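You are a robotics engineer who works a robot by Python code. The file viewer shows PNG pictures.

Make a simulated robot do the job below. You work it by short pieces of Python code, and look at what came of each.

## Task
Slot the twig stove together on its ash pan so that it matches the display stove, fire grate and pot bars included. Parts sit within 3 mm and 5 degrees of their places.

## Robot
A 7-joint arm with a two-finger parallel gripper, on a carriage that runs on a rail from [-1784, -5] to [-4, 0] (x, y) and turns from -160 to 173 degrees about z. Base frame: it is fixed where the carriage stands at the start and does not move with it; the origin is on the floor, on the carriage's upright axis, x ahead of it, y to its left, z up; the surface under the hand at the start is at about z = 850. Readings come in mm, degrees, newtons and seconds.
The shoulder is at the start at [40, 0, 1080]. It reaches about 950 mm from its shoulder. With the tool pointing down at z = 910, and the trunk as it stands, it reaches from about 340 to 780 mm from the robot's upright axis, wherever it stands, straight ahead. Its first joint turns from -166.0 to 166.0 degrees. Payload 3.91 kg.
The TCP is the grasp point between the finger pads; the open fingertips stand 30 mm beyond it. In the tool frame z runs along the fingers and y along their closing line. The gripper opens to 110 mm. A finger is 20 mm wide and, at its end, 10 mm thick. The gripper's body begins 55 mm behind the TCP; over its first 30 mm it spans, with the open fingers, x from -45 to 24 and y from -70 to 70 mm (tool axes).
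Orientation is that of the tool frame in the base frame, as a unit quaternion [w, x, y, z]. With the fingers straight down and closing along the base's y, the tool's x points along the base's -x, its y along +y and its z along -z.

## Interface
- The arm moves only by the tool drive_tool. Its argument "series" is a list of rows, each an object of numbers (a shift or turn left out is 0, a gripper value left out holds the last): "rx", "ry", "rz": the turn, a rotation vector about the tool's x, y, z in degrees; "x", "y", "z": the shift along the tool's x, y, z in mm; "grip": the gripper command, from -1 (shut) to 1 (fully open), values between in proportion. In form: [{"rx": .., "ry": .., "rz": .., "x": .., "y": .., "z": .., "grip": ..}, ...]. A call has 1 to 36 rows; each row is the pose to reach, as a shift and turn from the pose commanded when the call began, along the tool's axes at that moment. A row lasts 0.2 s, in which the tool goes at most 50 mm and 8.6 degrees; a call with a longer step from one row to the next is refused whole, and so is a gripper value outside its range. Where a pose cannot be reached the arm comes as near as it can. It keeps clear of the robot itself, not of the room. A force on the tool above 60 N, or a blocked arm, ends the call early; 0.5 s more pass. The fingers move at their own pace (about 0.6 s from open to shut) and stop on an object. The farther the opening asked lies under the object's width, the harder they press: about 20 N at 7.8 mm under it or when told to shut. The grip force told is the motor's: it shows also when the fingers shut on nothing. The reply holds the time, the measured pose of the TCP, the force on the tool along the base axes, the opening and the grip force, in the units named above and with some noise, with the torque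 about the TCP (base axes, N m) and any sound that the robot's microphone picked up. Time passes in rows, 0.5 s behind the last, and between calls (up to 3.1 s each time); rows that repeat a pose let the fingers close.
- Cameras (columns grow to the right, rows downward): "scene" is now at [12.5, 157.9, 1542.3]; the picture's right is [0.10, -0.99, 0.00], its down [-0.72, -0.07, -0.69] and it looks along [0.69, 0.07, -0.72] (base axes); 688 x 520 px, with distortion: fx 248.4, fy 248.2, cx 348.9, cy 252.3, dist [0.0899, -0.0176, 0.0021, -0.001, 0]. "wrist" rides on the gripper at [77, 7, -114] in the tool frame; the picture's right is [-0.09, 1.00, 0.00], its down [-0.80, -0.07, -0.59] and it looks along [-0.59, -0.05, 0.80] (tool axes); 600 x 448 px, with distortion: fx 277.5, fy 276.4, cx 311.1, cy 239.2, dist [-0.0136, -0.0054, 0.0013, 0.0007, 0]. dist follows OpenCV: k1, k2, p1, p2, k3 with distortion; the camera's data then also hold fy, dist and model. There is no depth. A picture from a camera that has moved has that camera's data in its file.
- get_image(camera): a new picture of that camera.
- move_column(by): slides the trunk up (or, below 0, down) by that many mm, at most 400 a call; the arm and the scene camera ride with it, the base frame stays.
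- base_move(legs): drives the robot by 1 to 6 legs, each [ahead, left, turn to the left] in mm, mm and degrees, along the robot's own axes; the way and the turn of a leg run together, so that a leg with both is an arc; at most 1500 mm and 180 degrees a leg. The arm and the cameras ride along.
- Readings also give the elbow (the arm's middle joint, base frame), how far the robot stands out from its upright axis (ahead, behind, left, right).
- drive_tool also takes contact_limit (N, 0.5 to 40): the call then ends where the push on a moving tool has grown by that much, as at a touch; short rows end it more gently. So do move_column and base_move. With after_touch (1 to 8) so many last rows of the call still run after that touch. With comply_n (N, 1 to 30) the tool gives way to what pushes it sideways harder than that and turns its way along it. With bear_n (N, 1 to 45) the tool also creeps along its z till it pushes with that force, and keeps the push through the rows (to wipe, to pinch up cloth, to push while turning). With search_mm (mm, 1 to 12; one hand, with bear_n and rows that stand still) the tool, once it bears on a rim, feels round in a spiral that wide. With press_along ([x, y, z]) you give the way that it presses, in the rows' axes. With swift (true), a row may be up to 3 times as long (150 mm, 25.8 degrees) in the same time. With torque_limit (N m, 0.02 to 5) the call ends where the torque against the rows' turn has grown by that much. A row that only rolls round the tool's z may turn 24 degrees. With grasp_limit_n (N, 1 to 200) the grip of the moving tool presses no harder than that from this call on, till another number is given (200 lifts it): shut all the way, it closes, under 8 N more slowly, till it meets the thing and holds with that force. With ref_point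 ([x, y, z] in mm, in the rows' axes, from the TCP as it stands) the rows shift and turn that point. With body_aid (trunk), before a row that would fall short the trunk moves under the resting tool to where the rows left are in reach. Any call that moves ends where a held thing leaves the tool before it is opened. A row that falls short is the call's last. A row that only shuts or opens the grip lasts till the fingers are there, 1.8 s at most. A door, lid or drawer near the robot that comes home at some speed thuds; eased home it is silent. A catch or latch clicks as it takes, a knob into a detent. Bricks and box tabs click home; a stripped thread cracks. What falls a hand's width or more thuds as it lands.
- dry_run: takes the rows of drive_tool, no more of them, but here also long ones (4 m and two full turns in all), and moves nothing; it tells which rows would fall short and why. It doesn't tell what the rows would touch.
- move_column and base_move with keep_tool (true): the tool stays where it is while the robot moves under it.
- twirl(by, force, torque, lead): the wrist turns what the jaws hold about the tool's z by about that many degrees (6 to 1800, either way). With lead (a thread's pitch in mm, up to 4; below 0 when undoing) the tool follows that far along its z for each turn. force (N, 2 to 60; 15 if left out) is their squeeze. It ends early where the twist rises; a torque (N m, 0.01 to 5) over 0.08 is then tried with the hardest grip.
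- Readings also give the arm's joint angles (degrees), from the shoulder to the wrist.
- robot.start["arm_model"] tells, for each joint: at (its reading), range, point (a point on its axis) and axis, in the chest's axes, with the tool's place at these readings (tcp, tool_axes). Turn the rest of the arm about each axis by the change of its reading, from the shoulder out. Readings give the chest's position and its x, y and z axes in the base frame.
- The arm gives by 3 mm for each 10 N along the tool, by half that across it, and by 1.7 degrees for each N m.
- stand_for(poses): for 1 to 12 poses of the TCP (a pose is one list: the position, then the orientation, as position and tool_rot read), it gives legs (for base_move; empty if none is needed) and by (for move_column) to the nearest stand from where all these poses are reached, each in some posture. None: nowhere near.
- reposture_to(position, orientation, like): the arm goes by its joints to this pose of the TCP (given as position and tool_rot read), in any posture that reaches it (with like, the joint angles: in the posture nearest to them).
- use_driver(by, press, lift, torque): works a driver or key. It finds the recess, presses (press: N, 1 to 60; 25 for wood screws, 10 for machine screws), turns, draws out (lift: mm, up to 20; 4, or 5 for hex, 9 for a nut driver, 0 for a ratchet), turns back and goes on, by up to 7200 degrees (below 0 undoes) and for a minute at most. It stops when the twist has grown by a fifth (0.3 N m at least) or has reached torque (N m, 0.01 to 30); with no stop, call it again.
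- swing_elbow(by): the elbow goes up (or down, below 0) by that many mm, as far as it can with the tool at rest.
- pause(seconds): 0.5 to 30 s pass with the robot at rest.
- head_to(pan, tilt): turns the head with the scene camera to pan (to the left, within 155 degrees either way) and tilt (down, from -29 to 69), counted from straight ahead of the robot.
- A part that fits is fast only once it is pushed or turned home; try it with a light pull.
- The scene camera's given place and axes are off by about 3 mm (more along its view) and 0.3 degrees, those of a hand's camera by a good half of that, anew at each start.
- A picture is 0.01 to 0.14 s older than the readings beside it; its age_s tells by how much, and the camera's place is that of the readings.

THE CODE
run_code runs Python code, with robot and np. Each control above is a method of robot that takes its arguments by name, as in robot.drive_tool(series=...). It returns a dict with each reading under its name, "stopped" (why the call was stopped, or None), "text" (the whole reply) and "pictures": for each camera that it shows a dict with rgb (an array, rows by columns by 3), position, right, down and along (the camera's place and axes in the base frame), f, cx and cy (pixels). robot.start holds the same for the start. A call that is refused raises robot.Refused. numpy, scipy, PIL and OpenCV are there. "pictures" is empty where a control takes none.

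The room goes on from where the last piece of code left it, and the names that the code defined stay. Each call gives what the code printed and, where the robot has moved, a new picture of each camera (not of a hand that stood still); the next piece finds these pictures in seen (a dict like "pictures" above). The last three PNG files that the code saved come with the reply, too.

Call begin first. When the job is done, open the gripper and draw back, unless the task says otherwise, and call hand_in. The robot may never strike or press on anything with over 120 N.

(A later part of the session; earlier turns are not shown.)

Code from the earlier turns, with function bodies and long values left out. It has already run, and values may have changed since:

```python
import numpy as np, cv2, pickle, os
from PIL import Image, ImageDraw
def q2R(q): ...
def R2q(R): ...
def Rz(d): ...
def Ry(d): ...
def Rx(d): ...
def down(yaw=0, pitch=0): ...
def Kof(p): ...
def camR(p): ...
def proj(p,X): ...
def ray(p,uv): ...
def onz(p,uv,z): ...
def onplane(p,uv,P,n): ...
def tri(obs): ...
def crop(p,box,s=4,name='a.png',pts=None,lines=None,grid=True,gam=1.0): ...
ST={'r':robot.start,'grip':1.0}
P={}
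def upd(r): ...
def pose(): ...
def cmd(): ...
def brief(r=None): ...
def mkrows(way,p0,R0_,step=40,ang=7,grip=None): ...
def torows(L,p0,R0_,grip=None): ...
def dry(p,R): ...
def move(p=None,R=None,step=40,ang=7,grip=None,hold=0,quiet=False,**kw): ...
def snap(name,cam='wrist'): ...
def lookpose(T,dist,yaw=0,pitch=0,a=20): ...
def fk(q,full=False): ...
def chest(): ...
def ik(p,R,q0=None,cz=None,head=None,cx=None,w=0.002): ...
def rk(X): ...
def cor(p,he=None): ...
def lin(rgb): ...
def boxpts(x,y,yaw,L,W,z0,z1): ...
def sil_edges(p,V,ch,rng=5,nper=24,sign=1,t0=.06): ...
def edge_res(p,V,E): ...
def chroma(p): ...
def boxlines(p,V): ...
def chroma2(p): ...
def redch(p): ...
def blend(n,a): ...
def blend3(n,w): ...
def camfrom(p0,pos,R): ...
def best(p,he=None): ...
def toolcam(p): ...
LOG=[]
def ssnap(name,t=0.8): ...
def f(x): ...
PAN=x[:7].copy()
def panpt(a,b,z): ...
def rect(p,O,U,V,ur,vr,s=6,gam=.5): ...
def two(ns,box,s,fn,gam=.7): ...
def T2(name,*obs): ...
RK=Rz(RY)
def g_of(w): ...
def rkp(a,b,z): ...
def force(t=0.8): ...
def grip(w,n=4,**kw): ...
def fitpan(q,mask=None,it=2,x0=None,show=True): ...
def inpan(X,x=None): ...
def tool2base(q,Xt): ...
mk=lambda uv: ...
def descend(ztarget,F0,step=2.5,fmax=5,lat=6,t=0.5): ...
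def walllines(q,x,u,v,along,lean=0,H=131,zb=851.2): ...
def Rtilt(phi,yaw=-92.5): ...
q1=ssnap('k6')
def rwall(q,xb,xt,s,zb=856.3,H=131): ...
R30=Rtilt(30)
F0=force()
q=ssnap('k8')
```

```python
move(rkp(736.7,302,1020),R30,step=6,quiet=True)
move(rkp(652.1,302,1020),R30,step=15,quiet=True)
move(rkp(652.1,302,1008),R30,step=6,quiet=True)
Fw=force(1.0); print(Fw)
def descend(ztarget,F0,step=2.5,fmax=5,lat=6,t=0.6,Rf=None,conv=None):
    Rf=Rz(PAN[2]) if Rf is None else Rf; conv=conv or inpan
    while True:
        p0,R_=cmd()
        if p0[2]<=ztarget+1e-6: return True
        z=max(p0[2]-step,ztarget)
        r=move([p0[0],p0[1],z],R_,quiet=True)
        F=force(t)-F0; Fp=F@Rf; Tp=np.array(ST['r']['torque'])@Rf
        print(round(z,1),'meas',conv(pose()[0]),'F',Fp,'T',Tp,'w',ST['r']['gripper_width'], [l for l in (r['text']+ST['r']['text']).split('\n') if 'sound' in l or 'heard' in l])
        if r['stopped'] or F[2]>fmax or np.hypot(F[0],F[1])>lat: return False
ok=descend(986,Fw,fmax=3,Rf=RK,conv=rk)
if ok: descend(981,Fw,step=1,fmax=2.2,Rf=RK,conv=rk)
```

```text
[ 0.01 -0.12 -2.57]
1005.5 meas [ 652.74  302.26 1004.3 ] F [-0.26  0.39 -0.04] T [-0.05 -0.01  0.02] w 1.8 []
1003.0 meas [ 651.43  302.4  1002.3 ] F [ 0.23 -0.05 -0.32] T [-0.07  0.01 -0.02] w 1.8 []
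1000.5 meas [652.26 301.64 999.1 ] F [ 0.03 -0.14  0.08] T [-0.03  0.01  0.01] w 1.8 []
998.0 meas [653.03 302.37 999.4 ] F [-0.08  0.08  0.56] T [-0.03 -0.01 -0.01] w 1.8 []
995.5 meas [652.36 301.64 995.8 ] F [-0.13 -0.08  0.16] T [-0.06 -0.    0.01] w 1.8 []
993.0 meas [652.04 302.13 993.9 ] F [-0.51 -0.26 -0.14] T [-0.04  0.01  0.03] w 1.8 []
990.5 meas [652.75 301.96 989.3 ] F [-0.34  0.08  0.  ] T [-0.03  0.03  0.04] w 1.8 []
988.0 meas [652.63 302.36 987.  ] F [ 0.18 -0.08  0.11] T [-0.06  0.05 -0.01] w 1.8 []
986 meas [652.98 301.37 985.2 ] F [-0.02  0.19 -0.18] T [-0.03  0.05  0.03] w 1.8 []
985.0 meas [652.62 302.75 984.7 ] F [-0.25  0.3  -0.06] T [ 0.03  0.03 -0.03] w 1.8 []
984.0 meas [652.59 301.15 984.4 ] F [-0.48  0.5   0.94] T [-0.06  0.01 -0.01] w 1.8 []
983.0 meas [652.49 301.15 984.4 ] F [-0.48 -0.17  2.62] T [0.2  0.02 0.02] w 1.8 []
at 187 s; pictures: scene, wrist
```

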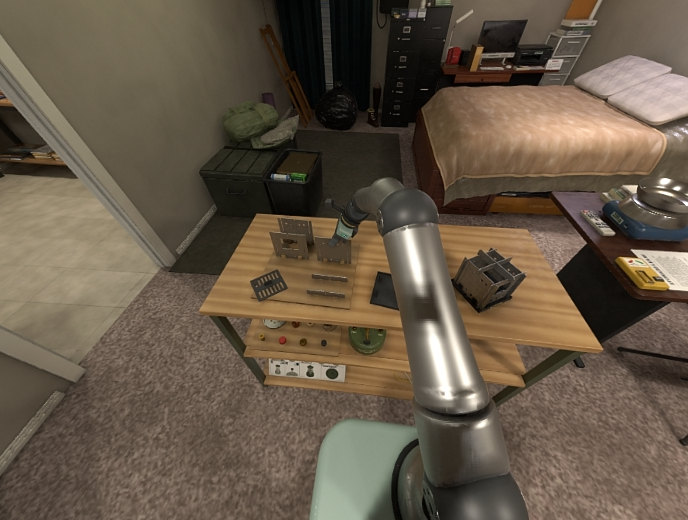

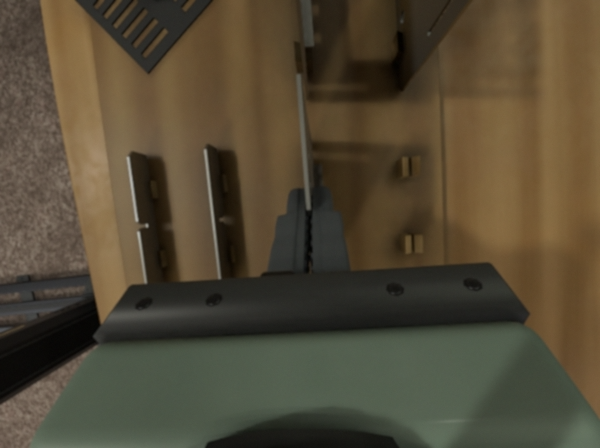

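```python
grip(8,quiet=True); grip(34,quiet=True)
move(rkp(652.1,272,1036),R30,step=15,quiet=True)
move(rkp(690,272,1120),R30,quiet=True)
p0,R_=cmd()
r=upd(robot.move_column(by=-52)); brief(); print(r['chest position'])
ST['cmd']=(p0+[0,0,-52],R_); upd(robot.pause(seconds=1)); print(pose()[0]-cmd()[0], ST['r']['chest position'])
R65=Rtilt(65)
for pp in (rkp(737,330,1050),rkp(737,372,993),rkp(737,418,972),rkp(737,424,969),rkp(737,424,1005)): print(dry(pp,R65)[:100])
```

```text
t 193.6 pos [ 702.   241.3 1067.2] rpy [ -0.07  29.94 -92.45] F [0.7, -0.2, -0.5] T [0.0, 0.0, -0.01] w 33.7 gf 0.1 stop None
[0.3, -0.9, 1088.8]
[ 0.79 -0.34 -1.3 ] [0.3, -0.9, 1088.9]
every row is in reach
every row is in reach
every row is in reach
every row is in reach
every row is in reach
at 195 s; pictures: scene, wrist
```

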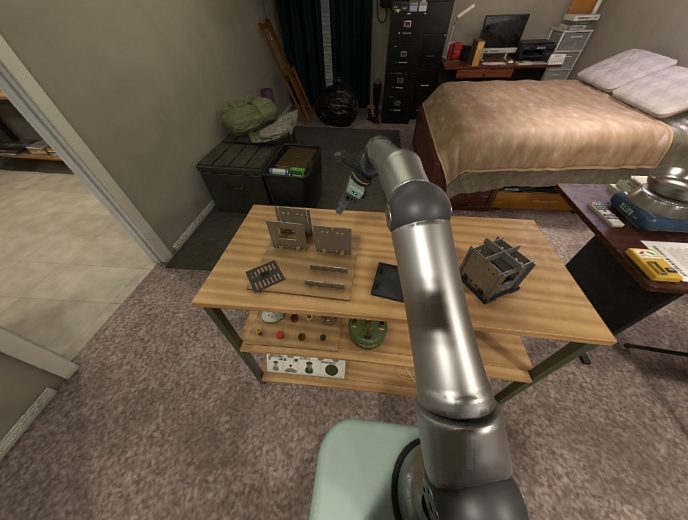

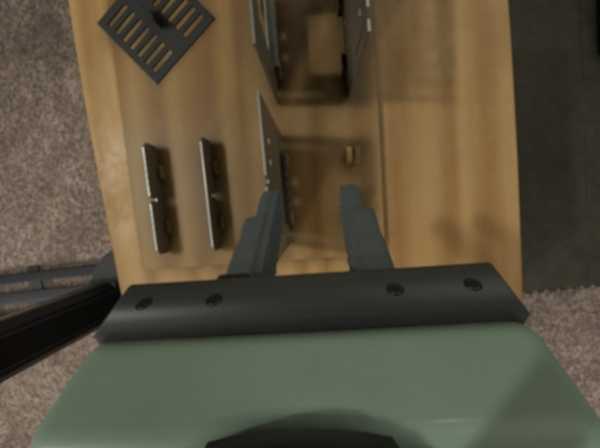

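```python
LOG.clear()
move(rkp(737.5,340,1050),R65,step=20,ang=5,quiet=True); q1=ssnap('k9')
move(rkp(737.5,365,1010),R65,step=10,quiet=True,); q=ssnap('k10'); brief(); print(ST['r']['joint angles'],ST['r']['elbow'])
print([b[0]-a[0] for a,b in LOG])
crop(q,(200,20,420,290),4,'a.png',lines=rwall(q,736.6,739.7,476.5),gam=.7)
crop(snap('s2','scene'),(250,150,450,300),6,'b.png',grid=False)
```

```text
t 200.1 pos [ 752.7  332.4 1009.2] rpy [ -0.62  65.03 -93.09] F [0.7, 0.7, -0.5] T [0.01, 0.02, -0.03] w 33.7 gf 0.2 stop None
   > mean force: [0.02, -0.04, -0.24]
[-7.7, 70.1, 12.1, 40.6, 58.6, 65.6, 78.7] [402.4, 58.1, 1183.7]
[array([ 0.27, -0.81, -0.5 ]), array([-0.02, -0.08, -0.8 ])]
at 200 s; pictures: scene, wrist, a.png, b.png
```

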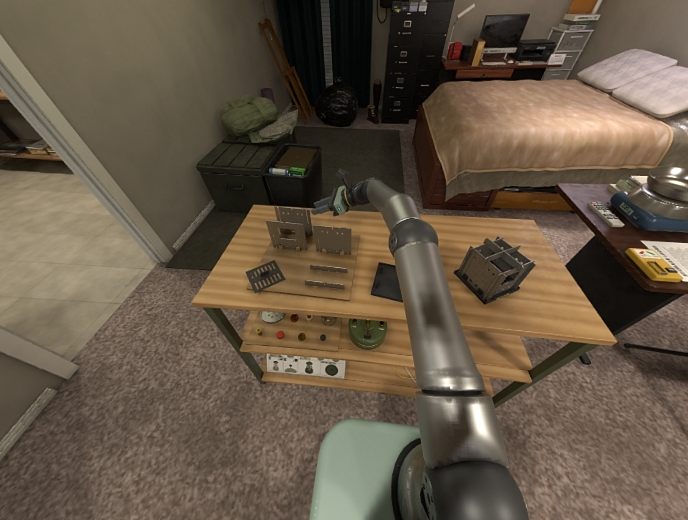

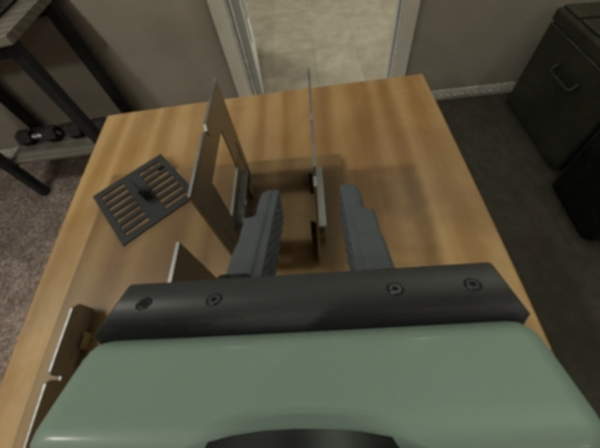

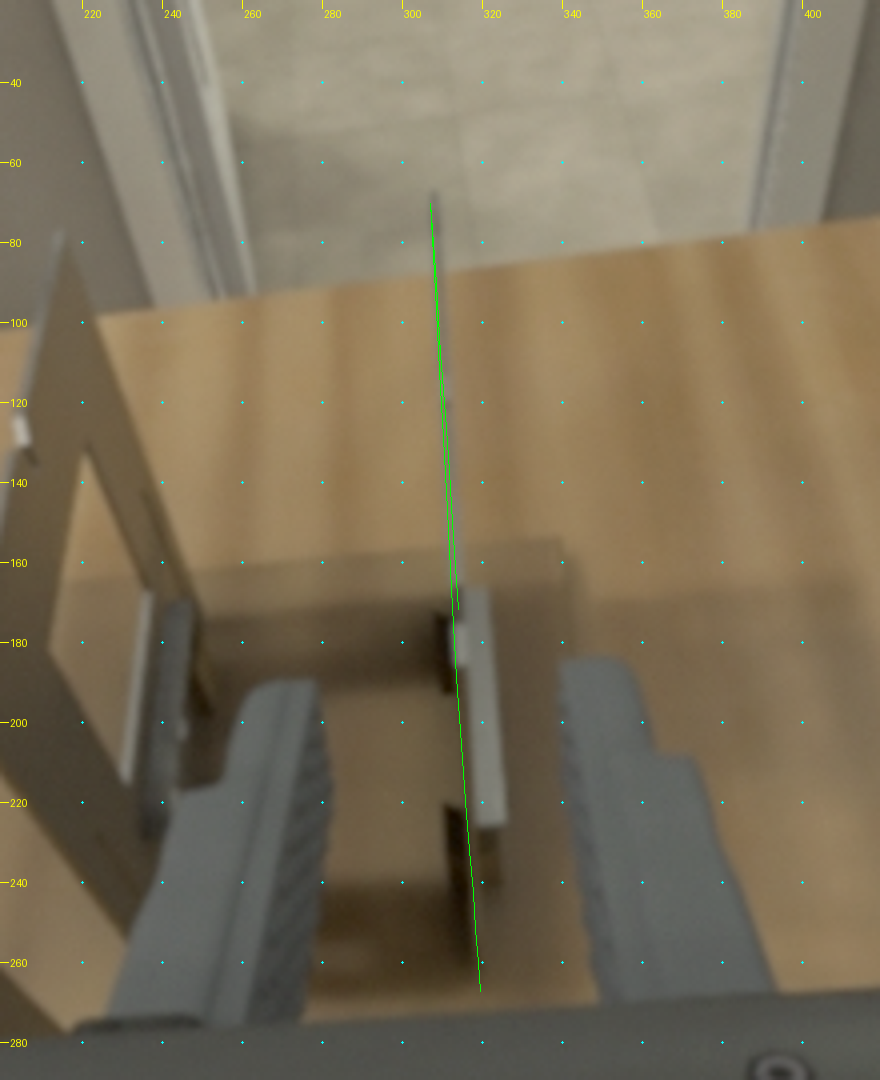

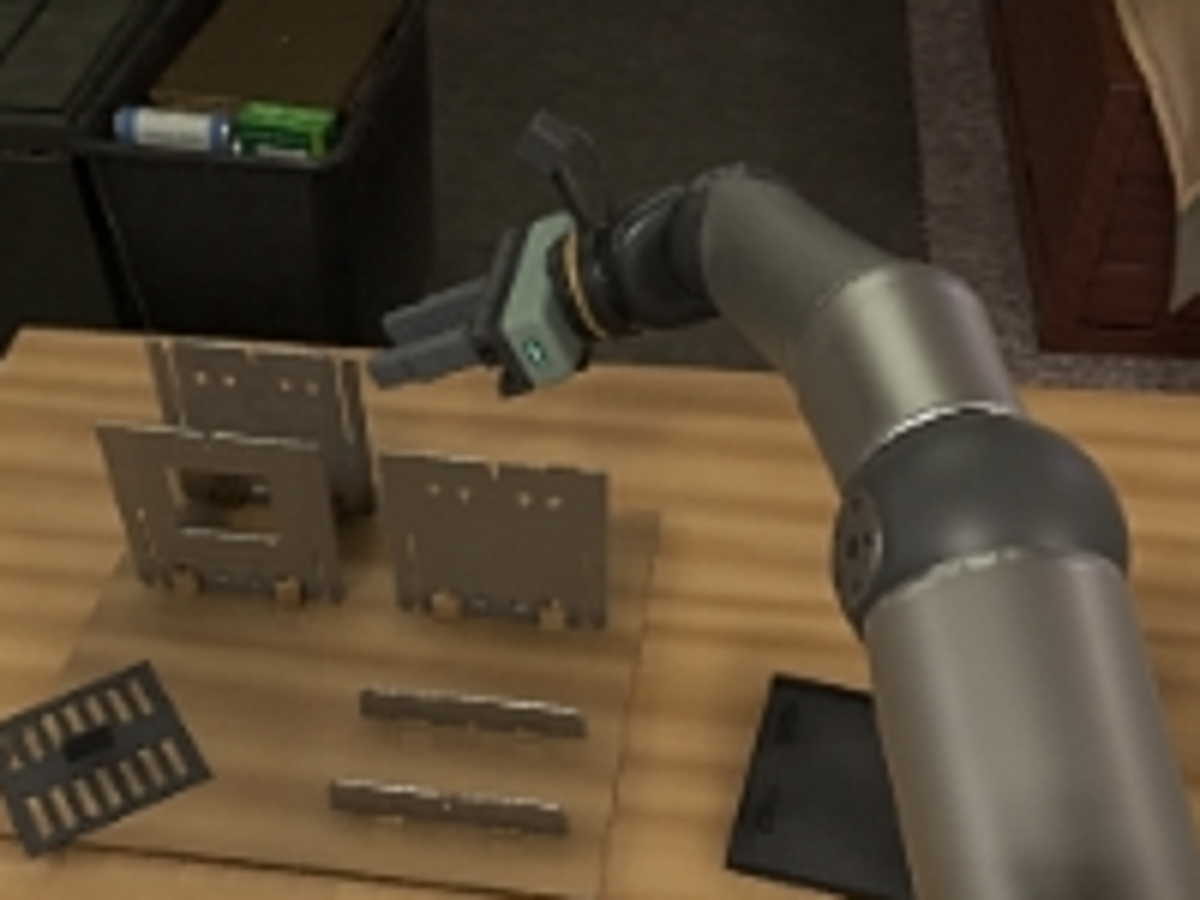

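```python
F0=force()
for s_,z_ in [(385,995),(405,981),(424,971)]:
    move(rkp(737.6,s_,z_),R65,step=6,quiet=True); print((force(.5)-F0)@RK,rk(pose()[0]),ST['r']['joint angles'])
qa=ssnap('k11'); F0=force(); T0=np.array(ST['r']['torque'])
grip(12,quiet=True); move(rkp(737.0,424,971),R65,quiet=True); grip(0)
print((force()-F0)@RK)
qb=ssnap('k12')
for dz in (2,5,9):
    move(rkp(737.0,424,971+dz),R65,step=2,quiet=True); print(dz,(force()-F0)@RK,np.array(ST['r']['torque'])@RK,ST['r']['gripper_width'],rk(pose()[0]))
qc=ssnap('k13')
Image.fromarray(np.hstack([np.array(crop(q_,(270,20,360,290),4,None,gam=.7)) for q_ in (qa,qb,qc)])).save('a.png')
```

```text
[-0.18  0.04 -0.18] [738.51 385.08 995.5 ] [-9.6, 73.0, 12.1, 36.9, 58.4, 64.8, 79.8]
[-0.37  0.49 -0.32] [737.05 404.73 981.3 ] [-11.5, 76.2, 11.9, 32.4, 58.1, 64.4, 81.5]
[-0.32  0.65 -0.02] [736.61 421.63 970.9 ] [-13.5, 79.7, 11.6, 26.6, 57.5, 64.4, 83.9]
t 210.9 pos [754.1 389.1 970.9] rpy [ -0.73  65.08 -93.26] F [-0.5, 0.5, -0.2] T [0.01, 0.07, 0.03] w 1.8 gf 20.0 stop None
   > mean force: [-0.43, 0.04, 0.02]
[-0.38  0.06  0.17]
2 [ 0.23  0.06 -1.96] [-0.13  0.02 -0.01] 1.8 [737.07 424.75 970.7 ]
5 [ 0.39 -0.2  -2.58] [-0.14  0.04  0.01] 1.8 [736.38 422.42 974.5 ]
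9 [ 0.25  0.22 -2.47] [-0.17 -0.03  0.03] 1.8 [738.12 423.8  978.  ]
at 218 s; pictures: scene, wrist, a.png
```

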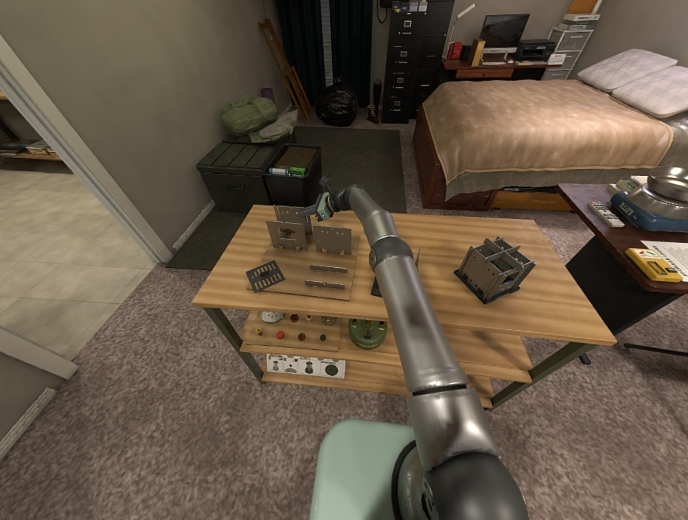

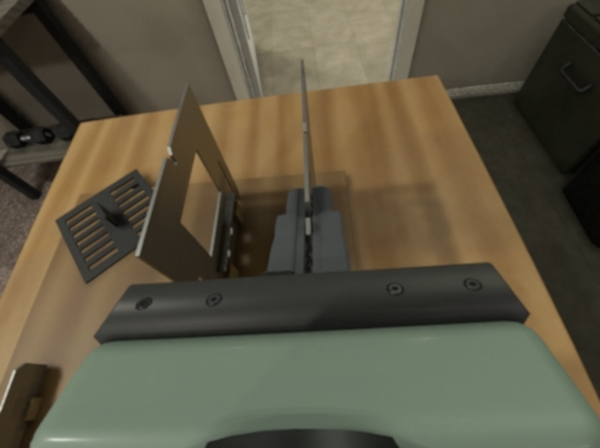

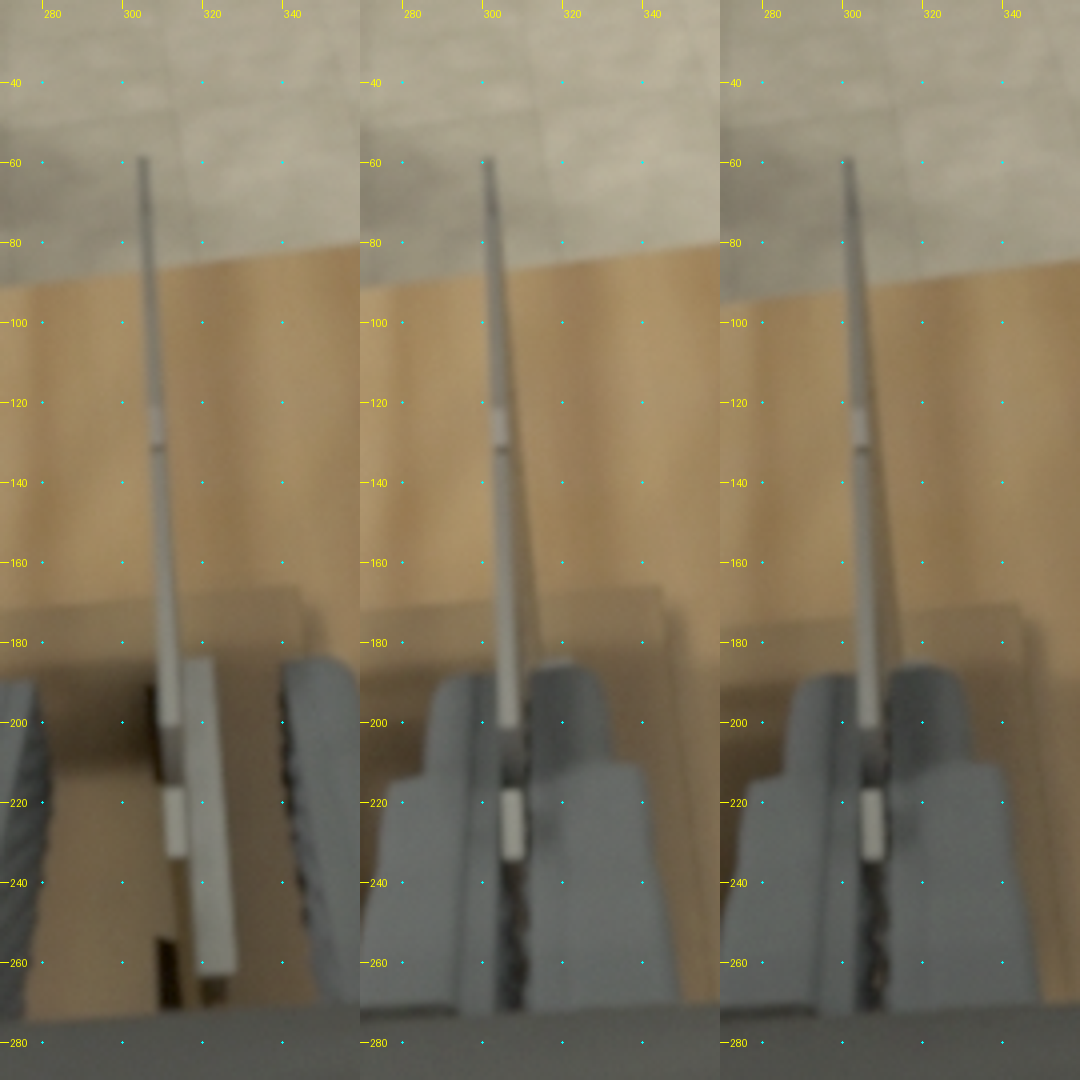

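```python
tc=toolcam(P['k13'])
# wall pose in the tool frame at the moment of the grasp
Rg=R65; pg=rkp(737.0,424,971)
print('top corners',rk(onz(qb,[(301.6,58.3),(307.8,234.4),(307,201.3),(307.2,216.5)],987.3)))
move(rkp(737.0,424,1003),R65,step=4,quiet=True); print((force()-F0)@RK)
move(rkp(735,340,1060),R65,step=12,quiet=True)
move(rkp(730,290,1135),R65,step=15)
Rl=down(PAN[2]+180,65)
q_=np.array(ST['r']['joint angles']); p0,R_=cmd()
path=mkrows([(panpt(-52.5,54.5,1135),Rl),(panpt(-52.5,54.5,965),Rl)],p0,R_,step=40,ang=12)
for pp,RR in path:
    q_,e,el,wr=ik(pp,RR,q0=q_); print(pp,q_,e,el,wr)
print(robot.dry_run(series=torows([(panpt(-52.5,54.5,1135),Rl),(panpt(-52.5,54.5,965),Rl)],p0,R_))['text'])
```

```text
top corners [[737.35 549.13 987.3 ]
 [737.22 412.13 987.3 ]
 [737.41 429.7  987.3 ]
 [737.25 421.33 987.3 ]]
[ 0.7  -0.2  -2.17]
t 224.3 pos [ 743.4  256.9 1133.8] rpy [ -0.66  64.7  -93.  ] F [-0.6, 0.2, -2.9] T [-0.16, 0.03, 0.01] w 1.8 gf 20.0 stop None
[ 716.07  241.57 1135.  ] [ 1.97 44.78 13.24 70.06 64.05 58.65 76.34] 0.0 [ 334.47   -2.05 1332.5 ] [ 673.25   60.77 1221.61]
[ 690.18  225.26 1135.  ] [ 4.1  35.87 14.28 86.36 73.81 46.96 69.96] 0.0 [ 292.91   -9.35 1375.19] [ 614.15   55.72 1221.61]
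[ 664.29  208.95 1135.  ] [ 5.21 28.39 15.13 99.27 87.19 37.18 61.89] 0.0 [ 253.35  -10.11 1405.68] [ 557.77   56.71 1221.61]
[ 638.4   192.64 1135.  ] [  3.57  21.69  13.77 109.84 105.71  29.89  50.59] 0.0 [ 215.34   -2.48 1428.26] [ 505.17   63.12 1221.61]
[ 612.51  176.33 1135.  ] [ -2.8   15.7    8.41 118.47 129.22  25.14  35.92] 0.0 [ 178.99   11.71 1444.43] [ 457.32   74.15 1221.6 ]
[ 586.62  160.02 1135.  ] [-13.31  10.78   0.16 125.34 157.97  22.34  16.64] 0.0 [ 145.89   24.43 1454.95] [ 415.     88.82 1221.6 ]
[ 560.73  143.71 1135.  ] [-79.06  16.22 -68.13 130.52 164.    23.28  28.46] 0.0 [  97.73  110.29 1449.64] [ 378.79  106.01 1221.6 ]
[ 534.84  127.4  1135.  ] [-97.66  29.35 -88.71 134.12 164.    19.83  45.06] 0.0 [  53.08  189.81 1419.48] [ 349.06  124.55 1221.61]
[ 508.95  111.09 1135.  ] [-104.48   39.19  -95.72  136.28  164.     12.32   57.54] 0.0 [  17.63  238.5  1385.55] [ 325.94  143.2  1221.61]
[ 508.95  111.09 1101.  ] [-99.66  44.44 -90.4  138.29 164.    17.84  62.65] 0.0 [  33.19  267.83 1360.17] [ 325.94  143.2  1187.61]
[ 508.95  111.09 1067.  ] [-95.79  50.88 -85.81 139.74 164.    23.16  68.68] 0.0 [  48.15  298.22 1326.27] [ 325.94  143.19 1153.61]
[ 508.95  111.09 1033.  ] [-93.04  58.55 -82.07 140.61 164.    28.1   75.75] 0.0 [  60.57  327.79 1282.44] [ 325.94  143.19 1119.61]
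[508.95 111.09 999.  ] [-91.51  67.38 -79.16 140.86 164.    32.46  83.95] 0.0 [  68.33  353.68 1228.23] [ 325.94  143.19 1085.62]
[508.95 111.09 965.  ] [-91.17  77.13 -76.93 140.49 164.    36.01  93.2 ] 0.0 [  69.69  372.34 1164.92] [ 325.95  143.2  1051.62]
every row is in reach
at 224 s; pictures: scene, wrist
```

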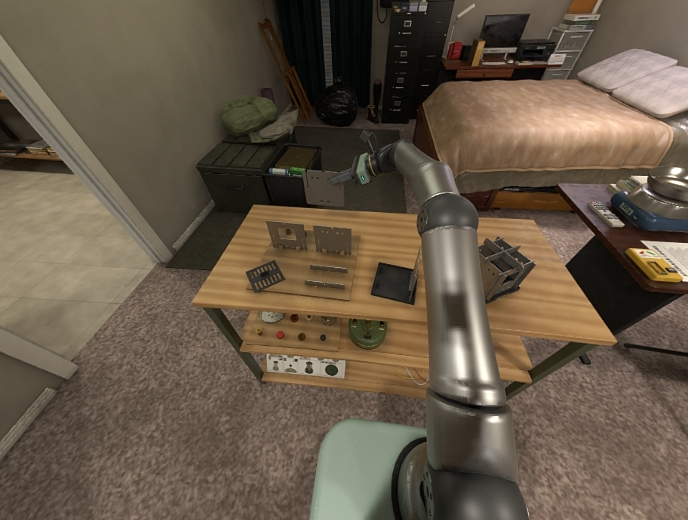

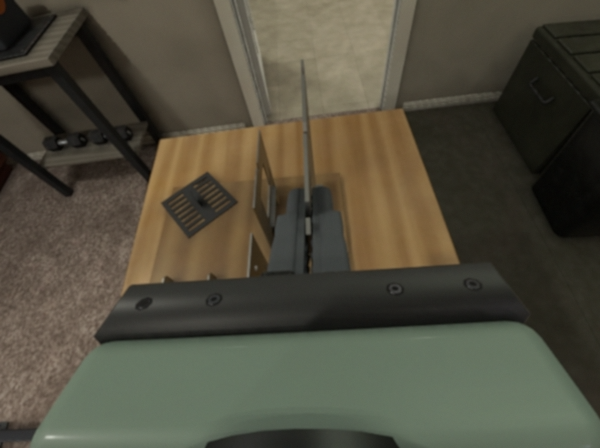

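```python
for z_ in (987.3,988.5,990): 
    a=rk(onz(qb,[(301.6,58.3),(307.8,234.4)],z_)); print(z_,a[:,1],a[0,1]-a[1,1])
print(dry(rkp(736.8,248,1005),R65),dry(rkp(736.8,248,968),R65))
move(rkp(736.8,248,1100),R65,step=15,quiet=True)
move(rkp(736.8,248,1020),R65,step=12,quiet=True)
move(rkp(736.8,248,998),R65,step=6,quiet=True); print(ST['r']['joint angles'],ST['r']['elbow'])
Fw=force(1.0); print(Fw)
ok=descend(975,Fw,fmax=2.0,Rf=RK,conv=rk)
if ok: descend(967,Fw,step=1,fmax=2.2,Rf=RK,conv=rk)
```

```text
987.3 [549.13 412.13] 137.0069673943667
988.5 [546.85 411.44] 135.4102484314484
990 [543.99 410.58] 133.4143497278007
every row is in reach every row is in reach
[2.4, 66.1, 11.7, 50.8, 58.6, 70.8, 69.8] [403.4, -3.8, 1209.8]
[ 0.13 -0.17 -2.54]
995.5 meas [737.41 247.5  994.8 ] F [-0.04  0.35 -0.02] T [-0.13  0.    0.03] w 1.8 []
993.0 meas [737.68 248.01 993.3 ] F [-0.23  0.49 -0.04] T [-0.16  0.03 -0.03] w 1.8 []
990.5 meas [737.57 246.11 989.2 ] F [-0.31 -0.18  0.  ] T [-0.14  0.    0.  ] w 1.8 []
988.0 meas [737.54 246.81 986.4 ] F [0.02 0.24 0.12] T [-0.14  0.   -0.01] w 1.8 []
985.5 meas [737.59 247.81 985.8 ] F [ 0.07 -0.13 -0.51] T [-0.14 -0.01 -0.01] w 1.8 []
983.0 meas [738.15 248.73 980.7 ] F [0.23 0.23 0.05] T [-0.12 -0.01  0.03] w 1.8 []
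980.5 meas [737.68 248.01 979.7 ] F [-0.15  0.16 -0.22] T [-0.15 -0.01  0.03] w 1.8 []
978.0 meas [736.95 248.88 977.5 ] F [-0.53  0.26  0.37] T [-0.17  0.05  0.  ] w 1.8 []
975.5 meas [737.99 247.83 974.5 ] F [-0.27  0.29 -0.21] T [-0.16 -0.01  0.  ] w 1.8 []
975 meas [736.76 246.27 974.3 ] F [ 0.16  0.12 -0.14] T [-0.13 -0.02 -0.02] w 1.8 []
974.0 meas [737.22 247.19 972.6 ] F [-0.21 -0.2   0.  ] T [-0.13 -0.01  0.  ] w 1.8 []
973.0 meas [737.12 247.29 972.8 ] F [ 0.02  0.62 -0.27] T [-0.18  0.    0.  ] w 1.8 []
972.0 meas [737.   247.58 971.6 ] F [0.11 0.02 0.14] T [-0.08  0.04  0.04] w 1.8 []
971.0 meas [737.01 247.48 971.3 ] F [-0.17 -0.18  1.22] T [-0.02 -0.03  0.01] w 1.8 []
970.0 meas [736.91 247.38 971.2 ] F [-0.28  0.15  4.42] T [-0.08 -0.02  0.05] w 1.8 []
at 246 s; pictures: scene, wrist
```

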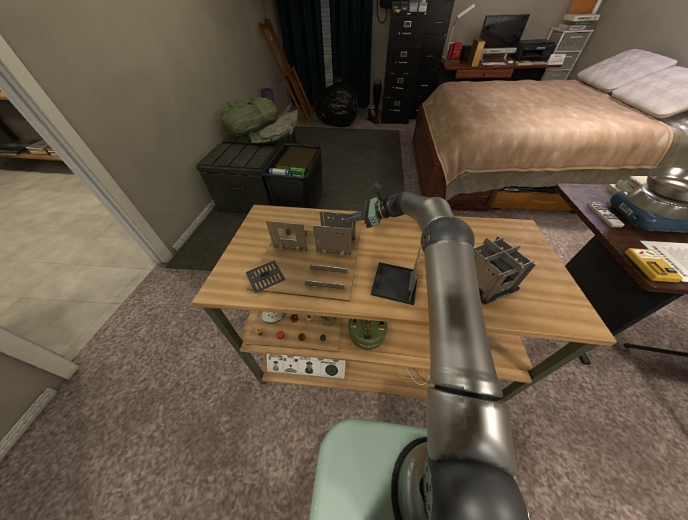

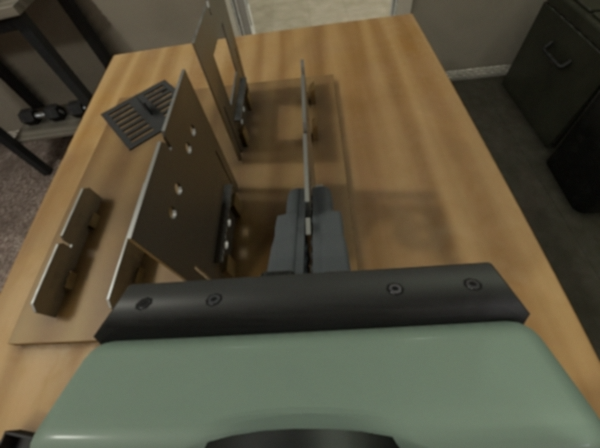

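```python
move(rkp(736.8,248,970.6),R65,quiet=True)
grip(8,quiet=True); grip(34,quiet=True)
move(rkp(736.8,195,1000),R65,step=12,quiet=True)
move(rkp(700,200,1080),Rtilt(30),quiet=True)
move(rkp(640,200,1080),down(-45,0),quiet=True)
p0,R_=cmd(); r=upd(robot.move_column(by=50)); ST['cmd']=(p0+[0,0,50],R_); upd(robot.pause(seconds=1)); print(pose()[0]-cmd()[0], ST['r']['chest position'])
LOG.clear()
move(rkp(650,220,1110),down(45,0),quiet=True); ssnap('tmp')
Rs=down(87.5,-25)
for pp in (rkp(737,272,1038),rkp(737,297,984),rkp(737,297,1020),rkp(720,260,1135)): print(dry(pp,Rs)[:100])
move(rkp(720,260,1080),Rs,quiet=True); ssnap('tmp')
move(rkp(737,272,1038),Rs,step=15,quiet=True); q=ssnap('k14'); brief(); print(ST['r']['joint angles'])
print([b[0]-a[0] for a,b in LOG])
crop(q,(200,20,420,290),4,'a.png',lines=rwall(q,736.8,736.8,302.4),gam=.7)
```

```text
[ 1.09 -0.79 -1.  ] [0.1, -0.2, 1138.9]
every row is in reach
every row is in reach
every row is in reach
every row is in reach
t 266.2 pos [ 748.4  238.7 1036.9] rpy [  0.27 -25.16  87.28] F [-0.3, -1.0, 0.4] T [-0.02, 0.02, 0.03] w 33.9 gf 0.0 stop None
   > mean force: [0.1, -0.35, -0.13]
[-4.0, 67.2, 27.3, 36.9, -1.1, 71.1, -73.3]
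[array([ 0.72, -0.14, -0.7 ]), array([ 2.64, -0.55, -1.8 ]), array([ 0.24, -0.89, -1.1 ])]
at 266 s; pictures: scene, wrist, a.png
```

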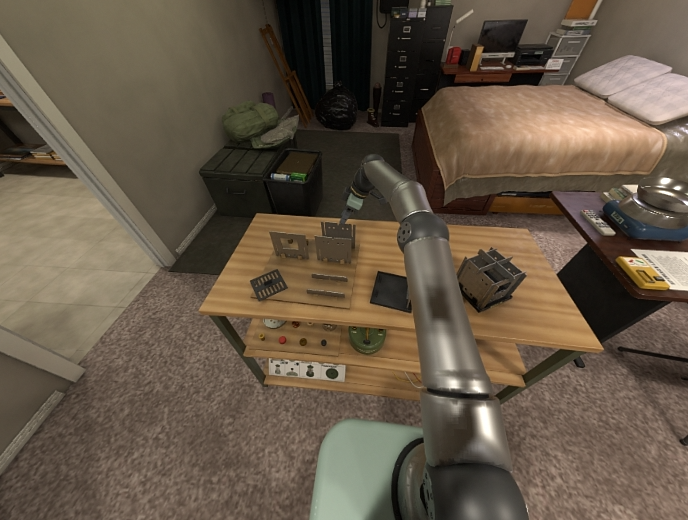

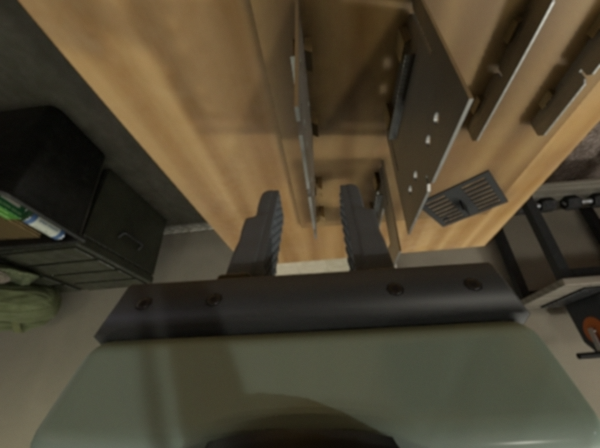

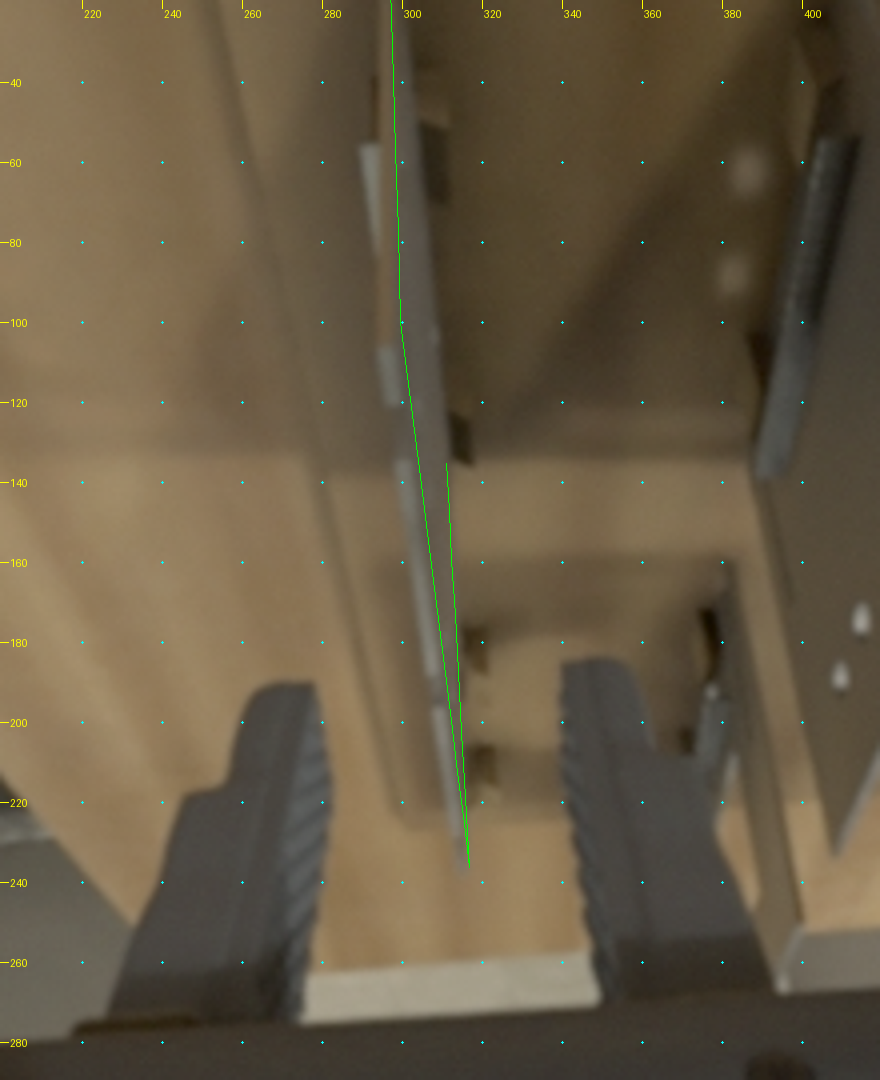

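```python
pts=[(295.5,106),(297.3,121),(299.7,134.3),(307.5,188.5),(309.3,196),(313.3,228),(315.3,237.3)]
for z_ in (987.3,988.5,990): print(z_,rk(onz(q,pts,z_)).T[:2])
move(rkp(737.5,285,1012),Rs,step=12,quiet=True)
move(rkp(737.5,298,984),Rs,step=10,quiet=True); qa=ssnap('k15')
F0=force(); grip(12,quiet=True); move(rkp(736.8,298,984),Rs,quiet=True); grip(0)
print((force()-F0)@RK); qb=ssnap('k16'); GP=cmd()
for dz in (3,10,18,32):
    move(rkp(736.8,298,984+dz),Rs,step=4,quiet=True); print(dz,(force()-F0)@RK,np.array(ST['r']['torque'])@RK,ST['r']['gripper_width'],rk(pose()[0]))
qc=ssnap('k17')
Image.fromarray(np.hstack([np.array(crop(q_,(270,0,360,290),4,None,gam=.7)) for q_ in (qa,qb,qc)])).save('a.png')
```

```text
987.3 [[739.18 739.36 739.11 739.08 738.57 738.95 738.34]
 [238.21 246.81 255.31 301.32 309.77 354.2  370.73]]
988.5 [[739.09 739.27 739.02 738.99 738.48 738.86 738.26]
 [237.36 245.87 254.29 299.84 308.21 352.2  368.57]]
990 [[738.97 739.15 738.9  738.87 738.37 738.74 738.15]
 [236.3  244.7  253.02 297.99 306.26 349.7  365.86]]
t 273.1 pos [749.5 265.5 982.5] rpy [  0.06 -25.    87.5 ] F [-0.6, 0.1, -0.3] T [-0.02, -0.05, 0.02] w 1.9 gf 21.1 stop None
   > mean force: [0.37, 0.29, 0.17]
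[ 0.61 -0.16 -0.23]
3 [ 0.06 -0.31 -2.86] [ 0.04 -0.02 -0.03] 1.9 [736.9  298.03 986.  ]
10 [ 0.11 -0.76 -2.58] [-0.04  0.03 -0.03] 1.9 [737.05 297.03 993.3 ]
18 [-0.3  -0.14 -2.46] [-0.03  0.03  0.02] 1.9 [ 736.63  297.31 1001.5 ]
32 [ 0.09 -0.17 -2.82] [0.01 0.01 0.  ] 1.9 [ 737.73  297.46 1014.8 ]
at 282 s; pictures: scene, wrist, a.png
```

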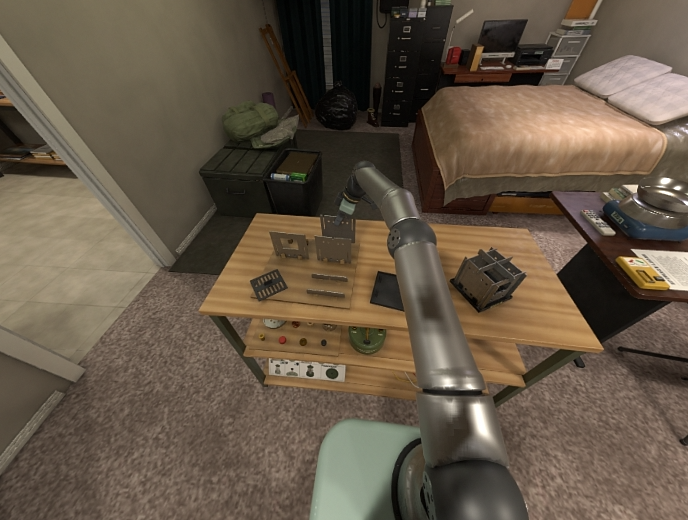

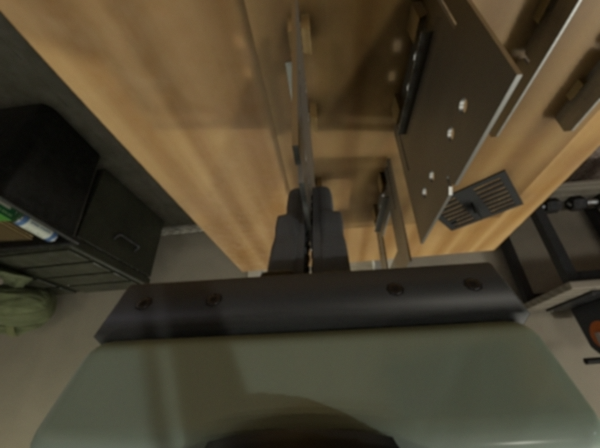

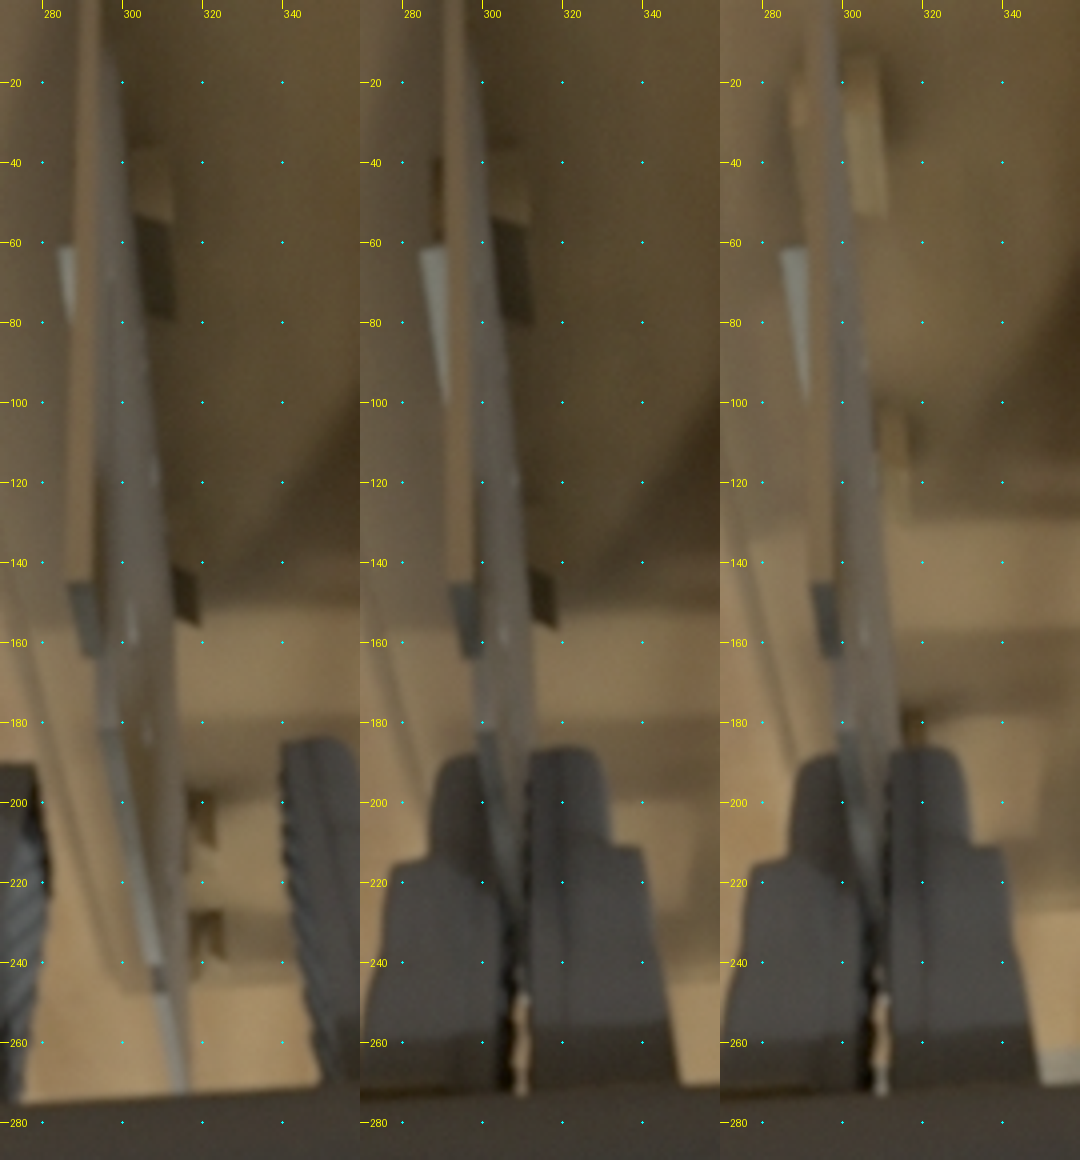

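```python
pts=[(288.5,144.7),(292,163.7),(296,181.5),(308,240.5),(309.7,247.5)]
for z_ in (987.3,988.5): print(z_,rk(onz(qa,pts,z_)).T[:2])
def base2tool(q,X):
    tc=toolcam(q); Xc=(np.array(X,float)-q['position'])@camR(q).T
    return Xc@camR(tc)+tc['position']
print('grip line',rk(onz(qb,[(294.7,144.7),(297.3,163.7),(300.7,182)],987.3)).T[:2])
move(rkp(725,262,1135),Rs,step=15,quiet=True)
Rl=down(PAN[2],-25)
print(dry(panpt(-7.5,54.5,1135),Rl))
move(panpt(-7.5,54.5,1135),Rl,step=20,ang=5,quiet=True)
move(panpt(-7.5,54.5,1030),Rl,step=15); print(ST['r']['joint angles'])
q=ssnap('k18')
crop(q,(100,0,420,290),4,'a.png',lines=boxlines(q,boxpts(*PAN))[4:8]+walllines(q,PAN[:3],0,-54.5,'u'),gam=.6)
```

```text
987.3 [[739.32 739.4  739.22 738.96 738.77]
 [239.58 247.88 257.04 302.95 310.95]]
988.5 [[739.16 739.23 739.06 738.8  738.62]
 [238.5  246.65 255.65 300.74 308.6 ]]
grip line [[736.65 736.86 736.77]
 [239.14 247.36 256.72]]
every row is in reach
t 290.7 pos [ 554.4  103.6 1029.8] rpy [ -0.45 -24.95  -9.65] F [0.2, 0.4, -2.7] T [-0.01, 0.0, -0.01] w 1.9 gf 20.3 stop None
[-26.8, 24.5, -13.4, 116.9, -17.4, 17.4, 41.0]
at 292 s; pictures: scene, wrist, a.png
```

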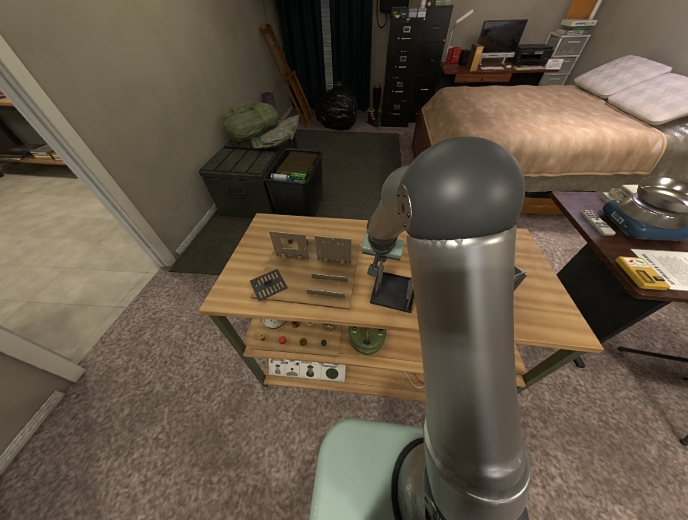

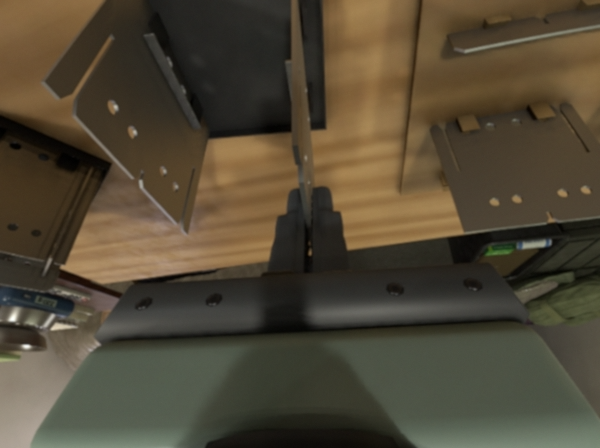

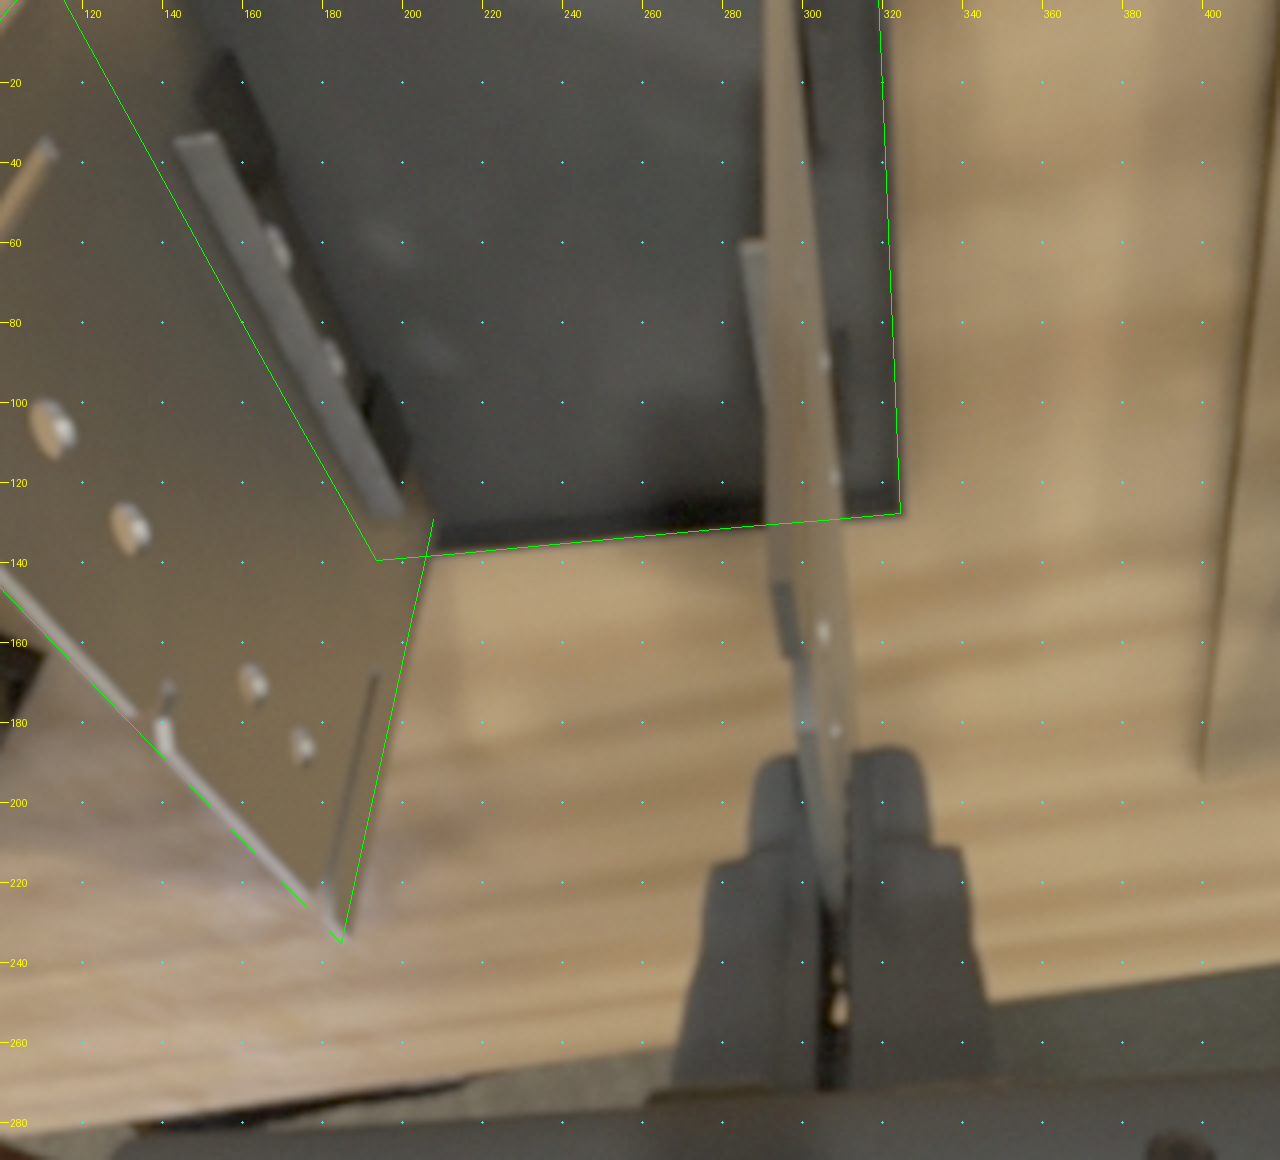

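```python
WB=base2tool(qb,[rkp(736.75,306.3+d,856.3) for d in (-67.2,0,67.2)]); print(WB)
mk=lambda uv: (215<uv[0]<284 and uv[1]>100) or (uv[0]>314)
xp,E=fitpan(q,mk); print(inpan(tool2base(q,WB),xp))
move(panpt(-8.5,54.0,1004),Rl,step=8,quiet=True)
q=ssnap('k19'); xp,E=fitpan(q,mk); print(inpan(tool2base(q,WB),xp), inpan(tool2base(q,WB)))
crop(q,(100,0,420,290),4,'a.png',pts=[e[3] for e in E],gam=.6)
```

```text
[[107.08   0.2   90.59]
 [ 46.17   0.3  118.98]
 [-14.73   0.4  147.38]]
pan fit [552.38  49.82 -10.28] n 34 med 0.04
[[-67.27  52.33 902.6 ]
 [ -0.08  52.93 902.47]
 [ 67.12  53.52 902.33]]
pan fit [552.51  50.07 -10.37] n 37 med 0.04
[[-68.43  51.05 876.26]
 [ -1.23  51.69 876.19]
 [ 65.96  52.33 876.12]] [[-67.11  53.47 876.26]
 [  0.09  53.63 876.19]
 [ 67.29  53.78 876.12]]
at 294 s; pictures: scene, wrist, a.png
```

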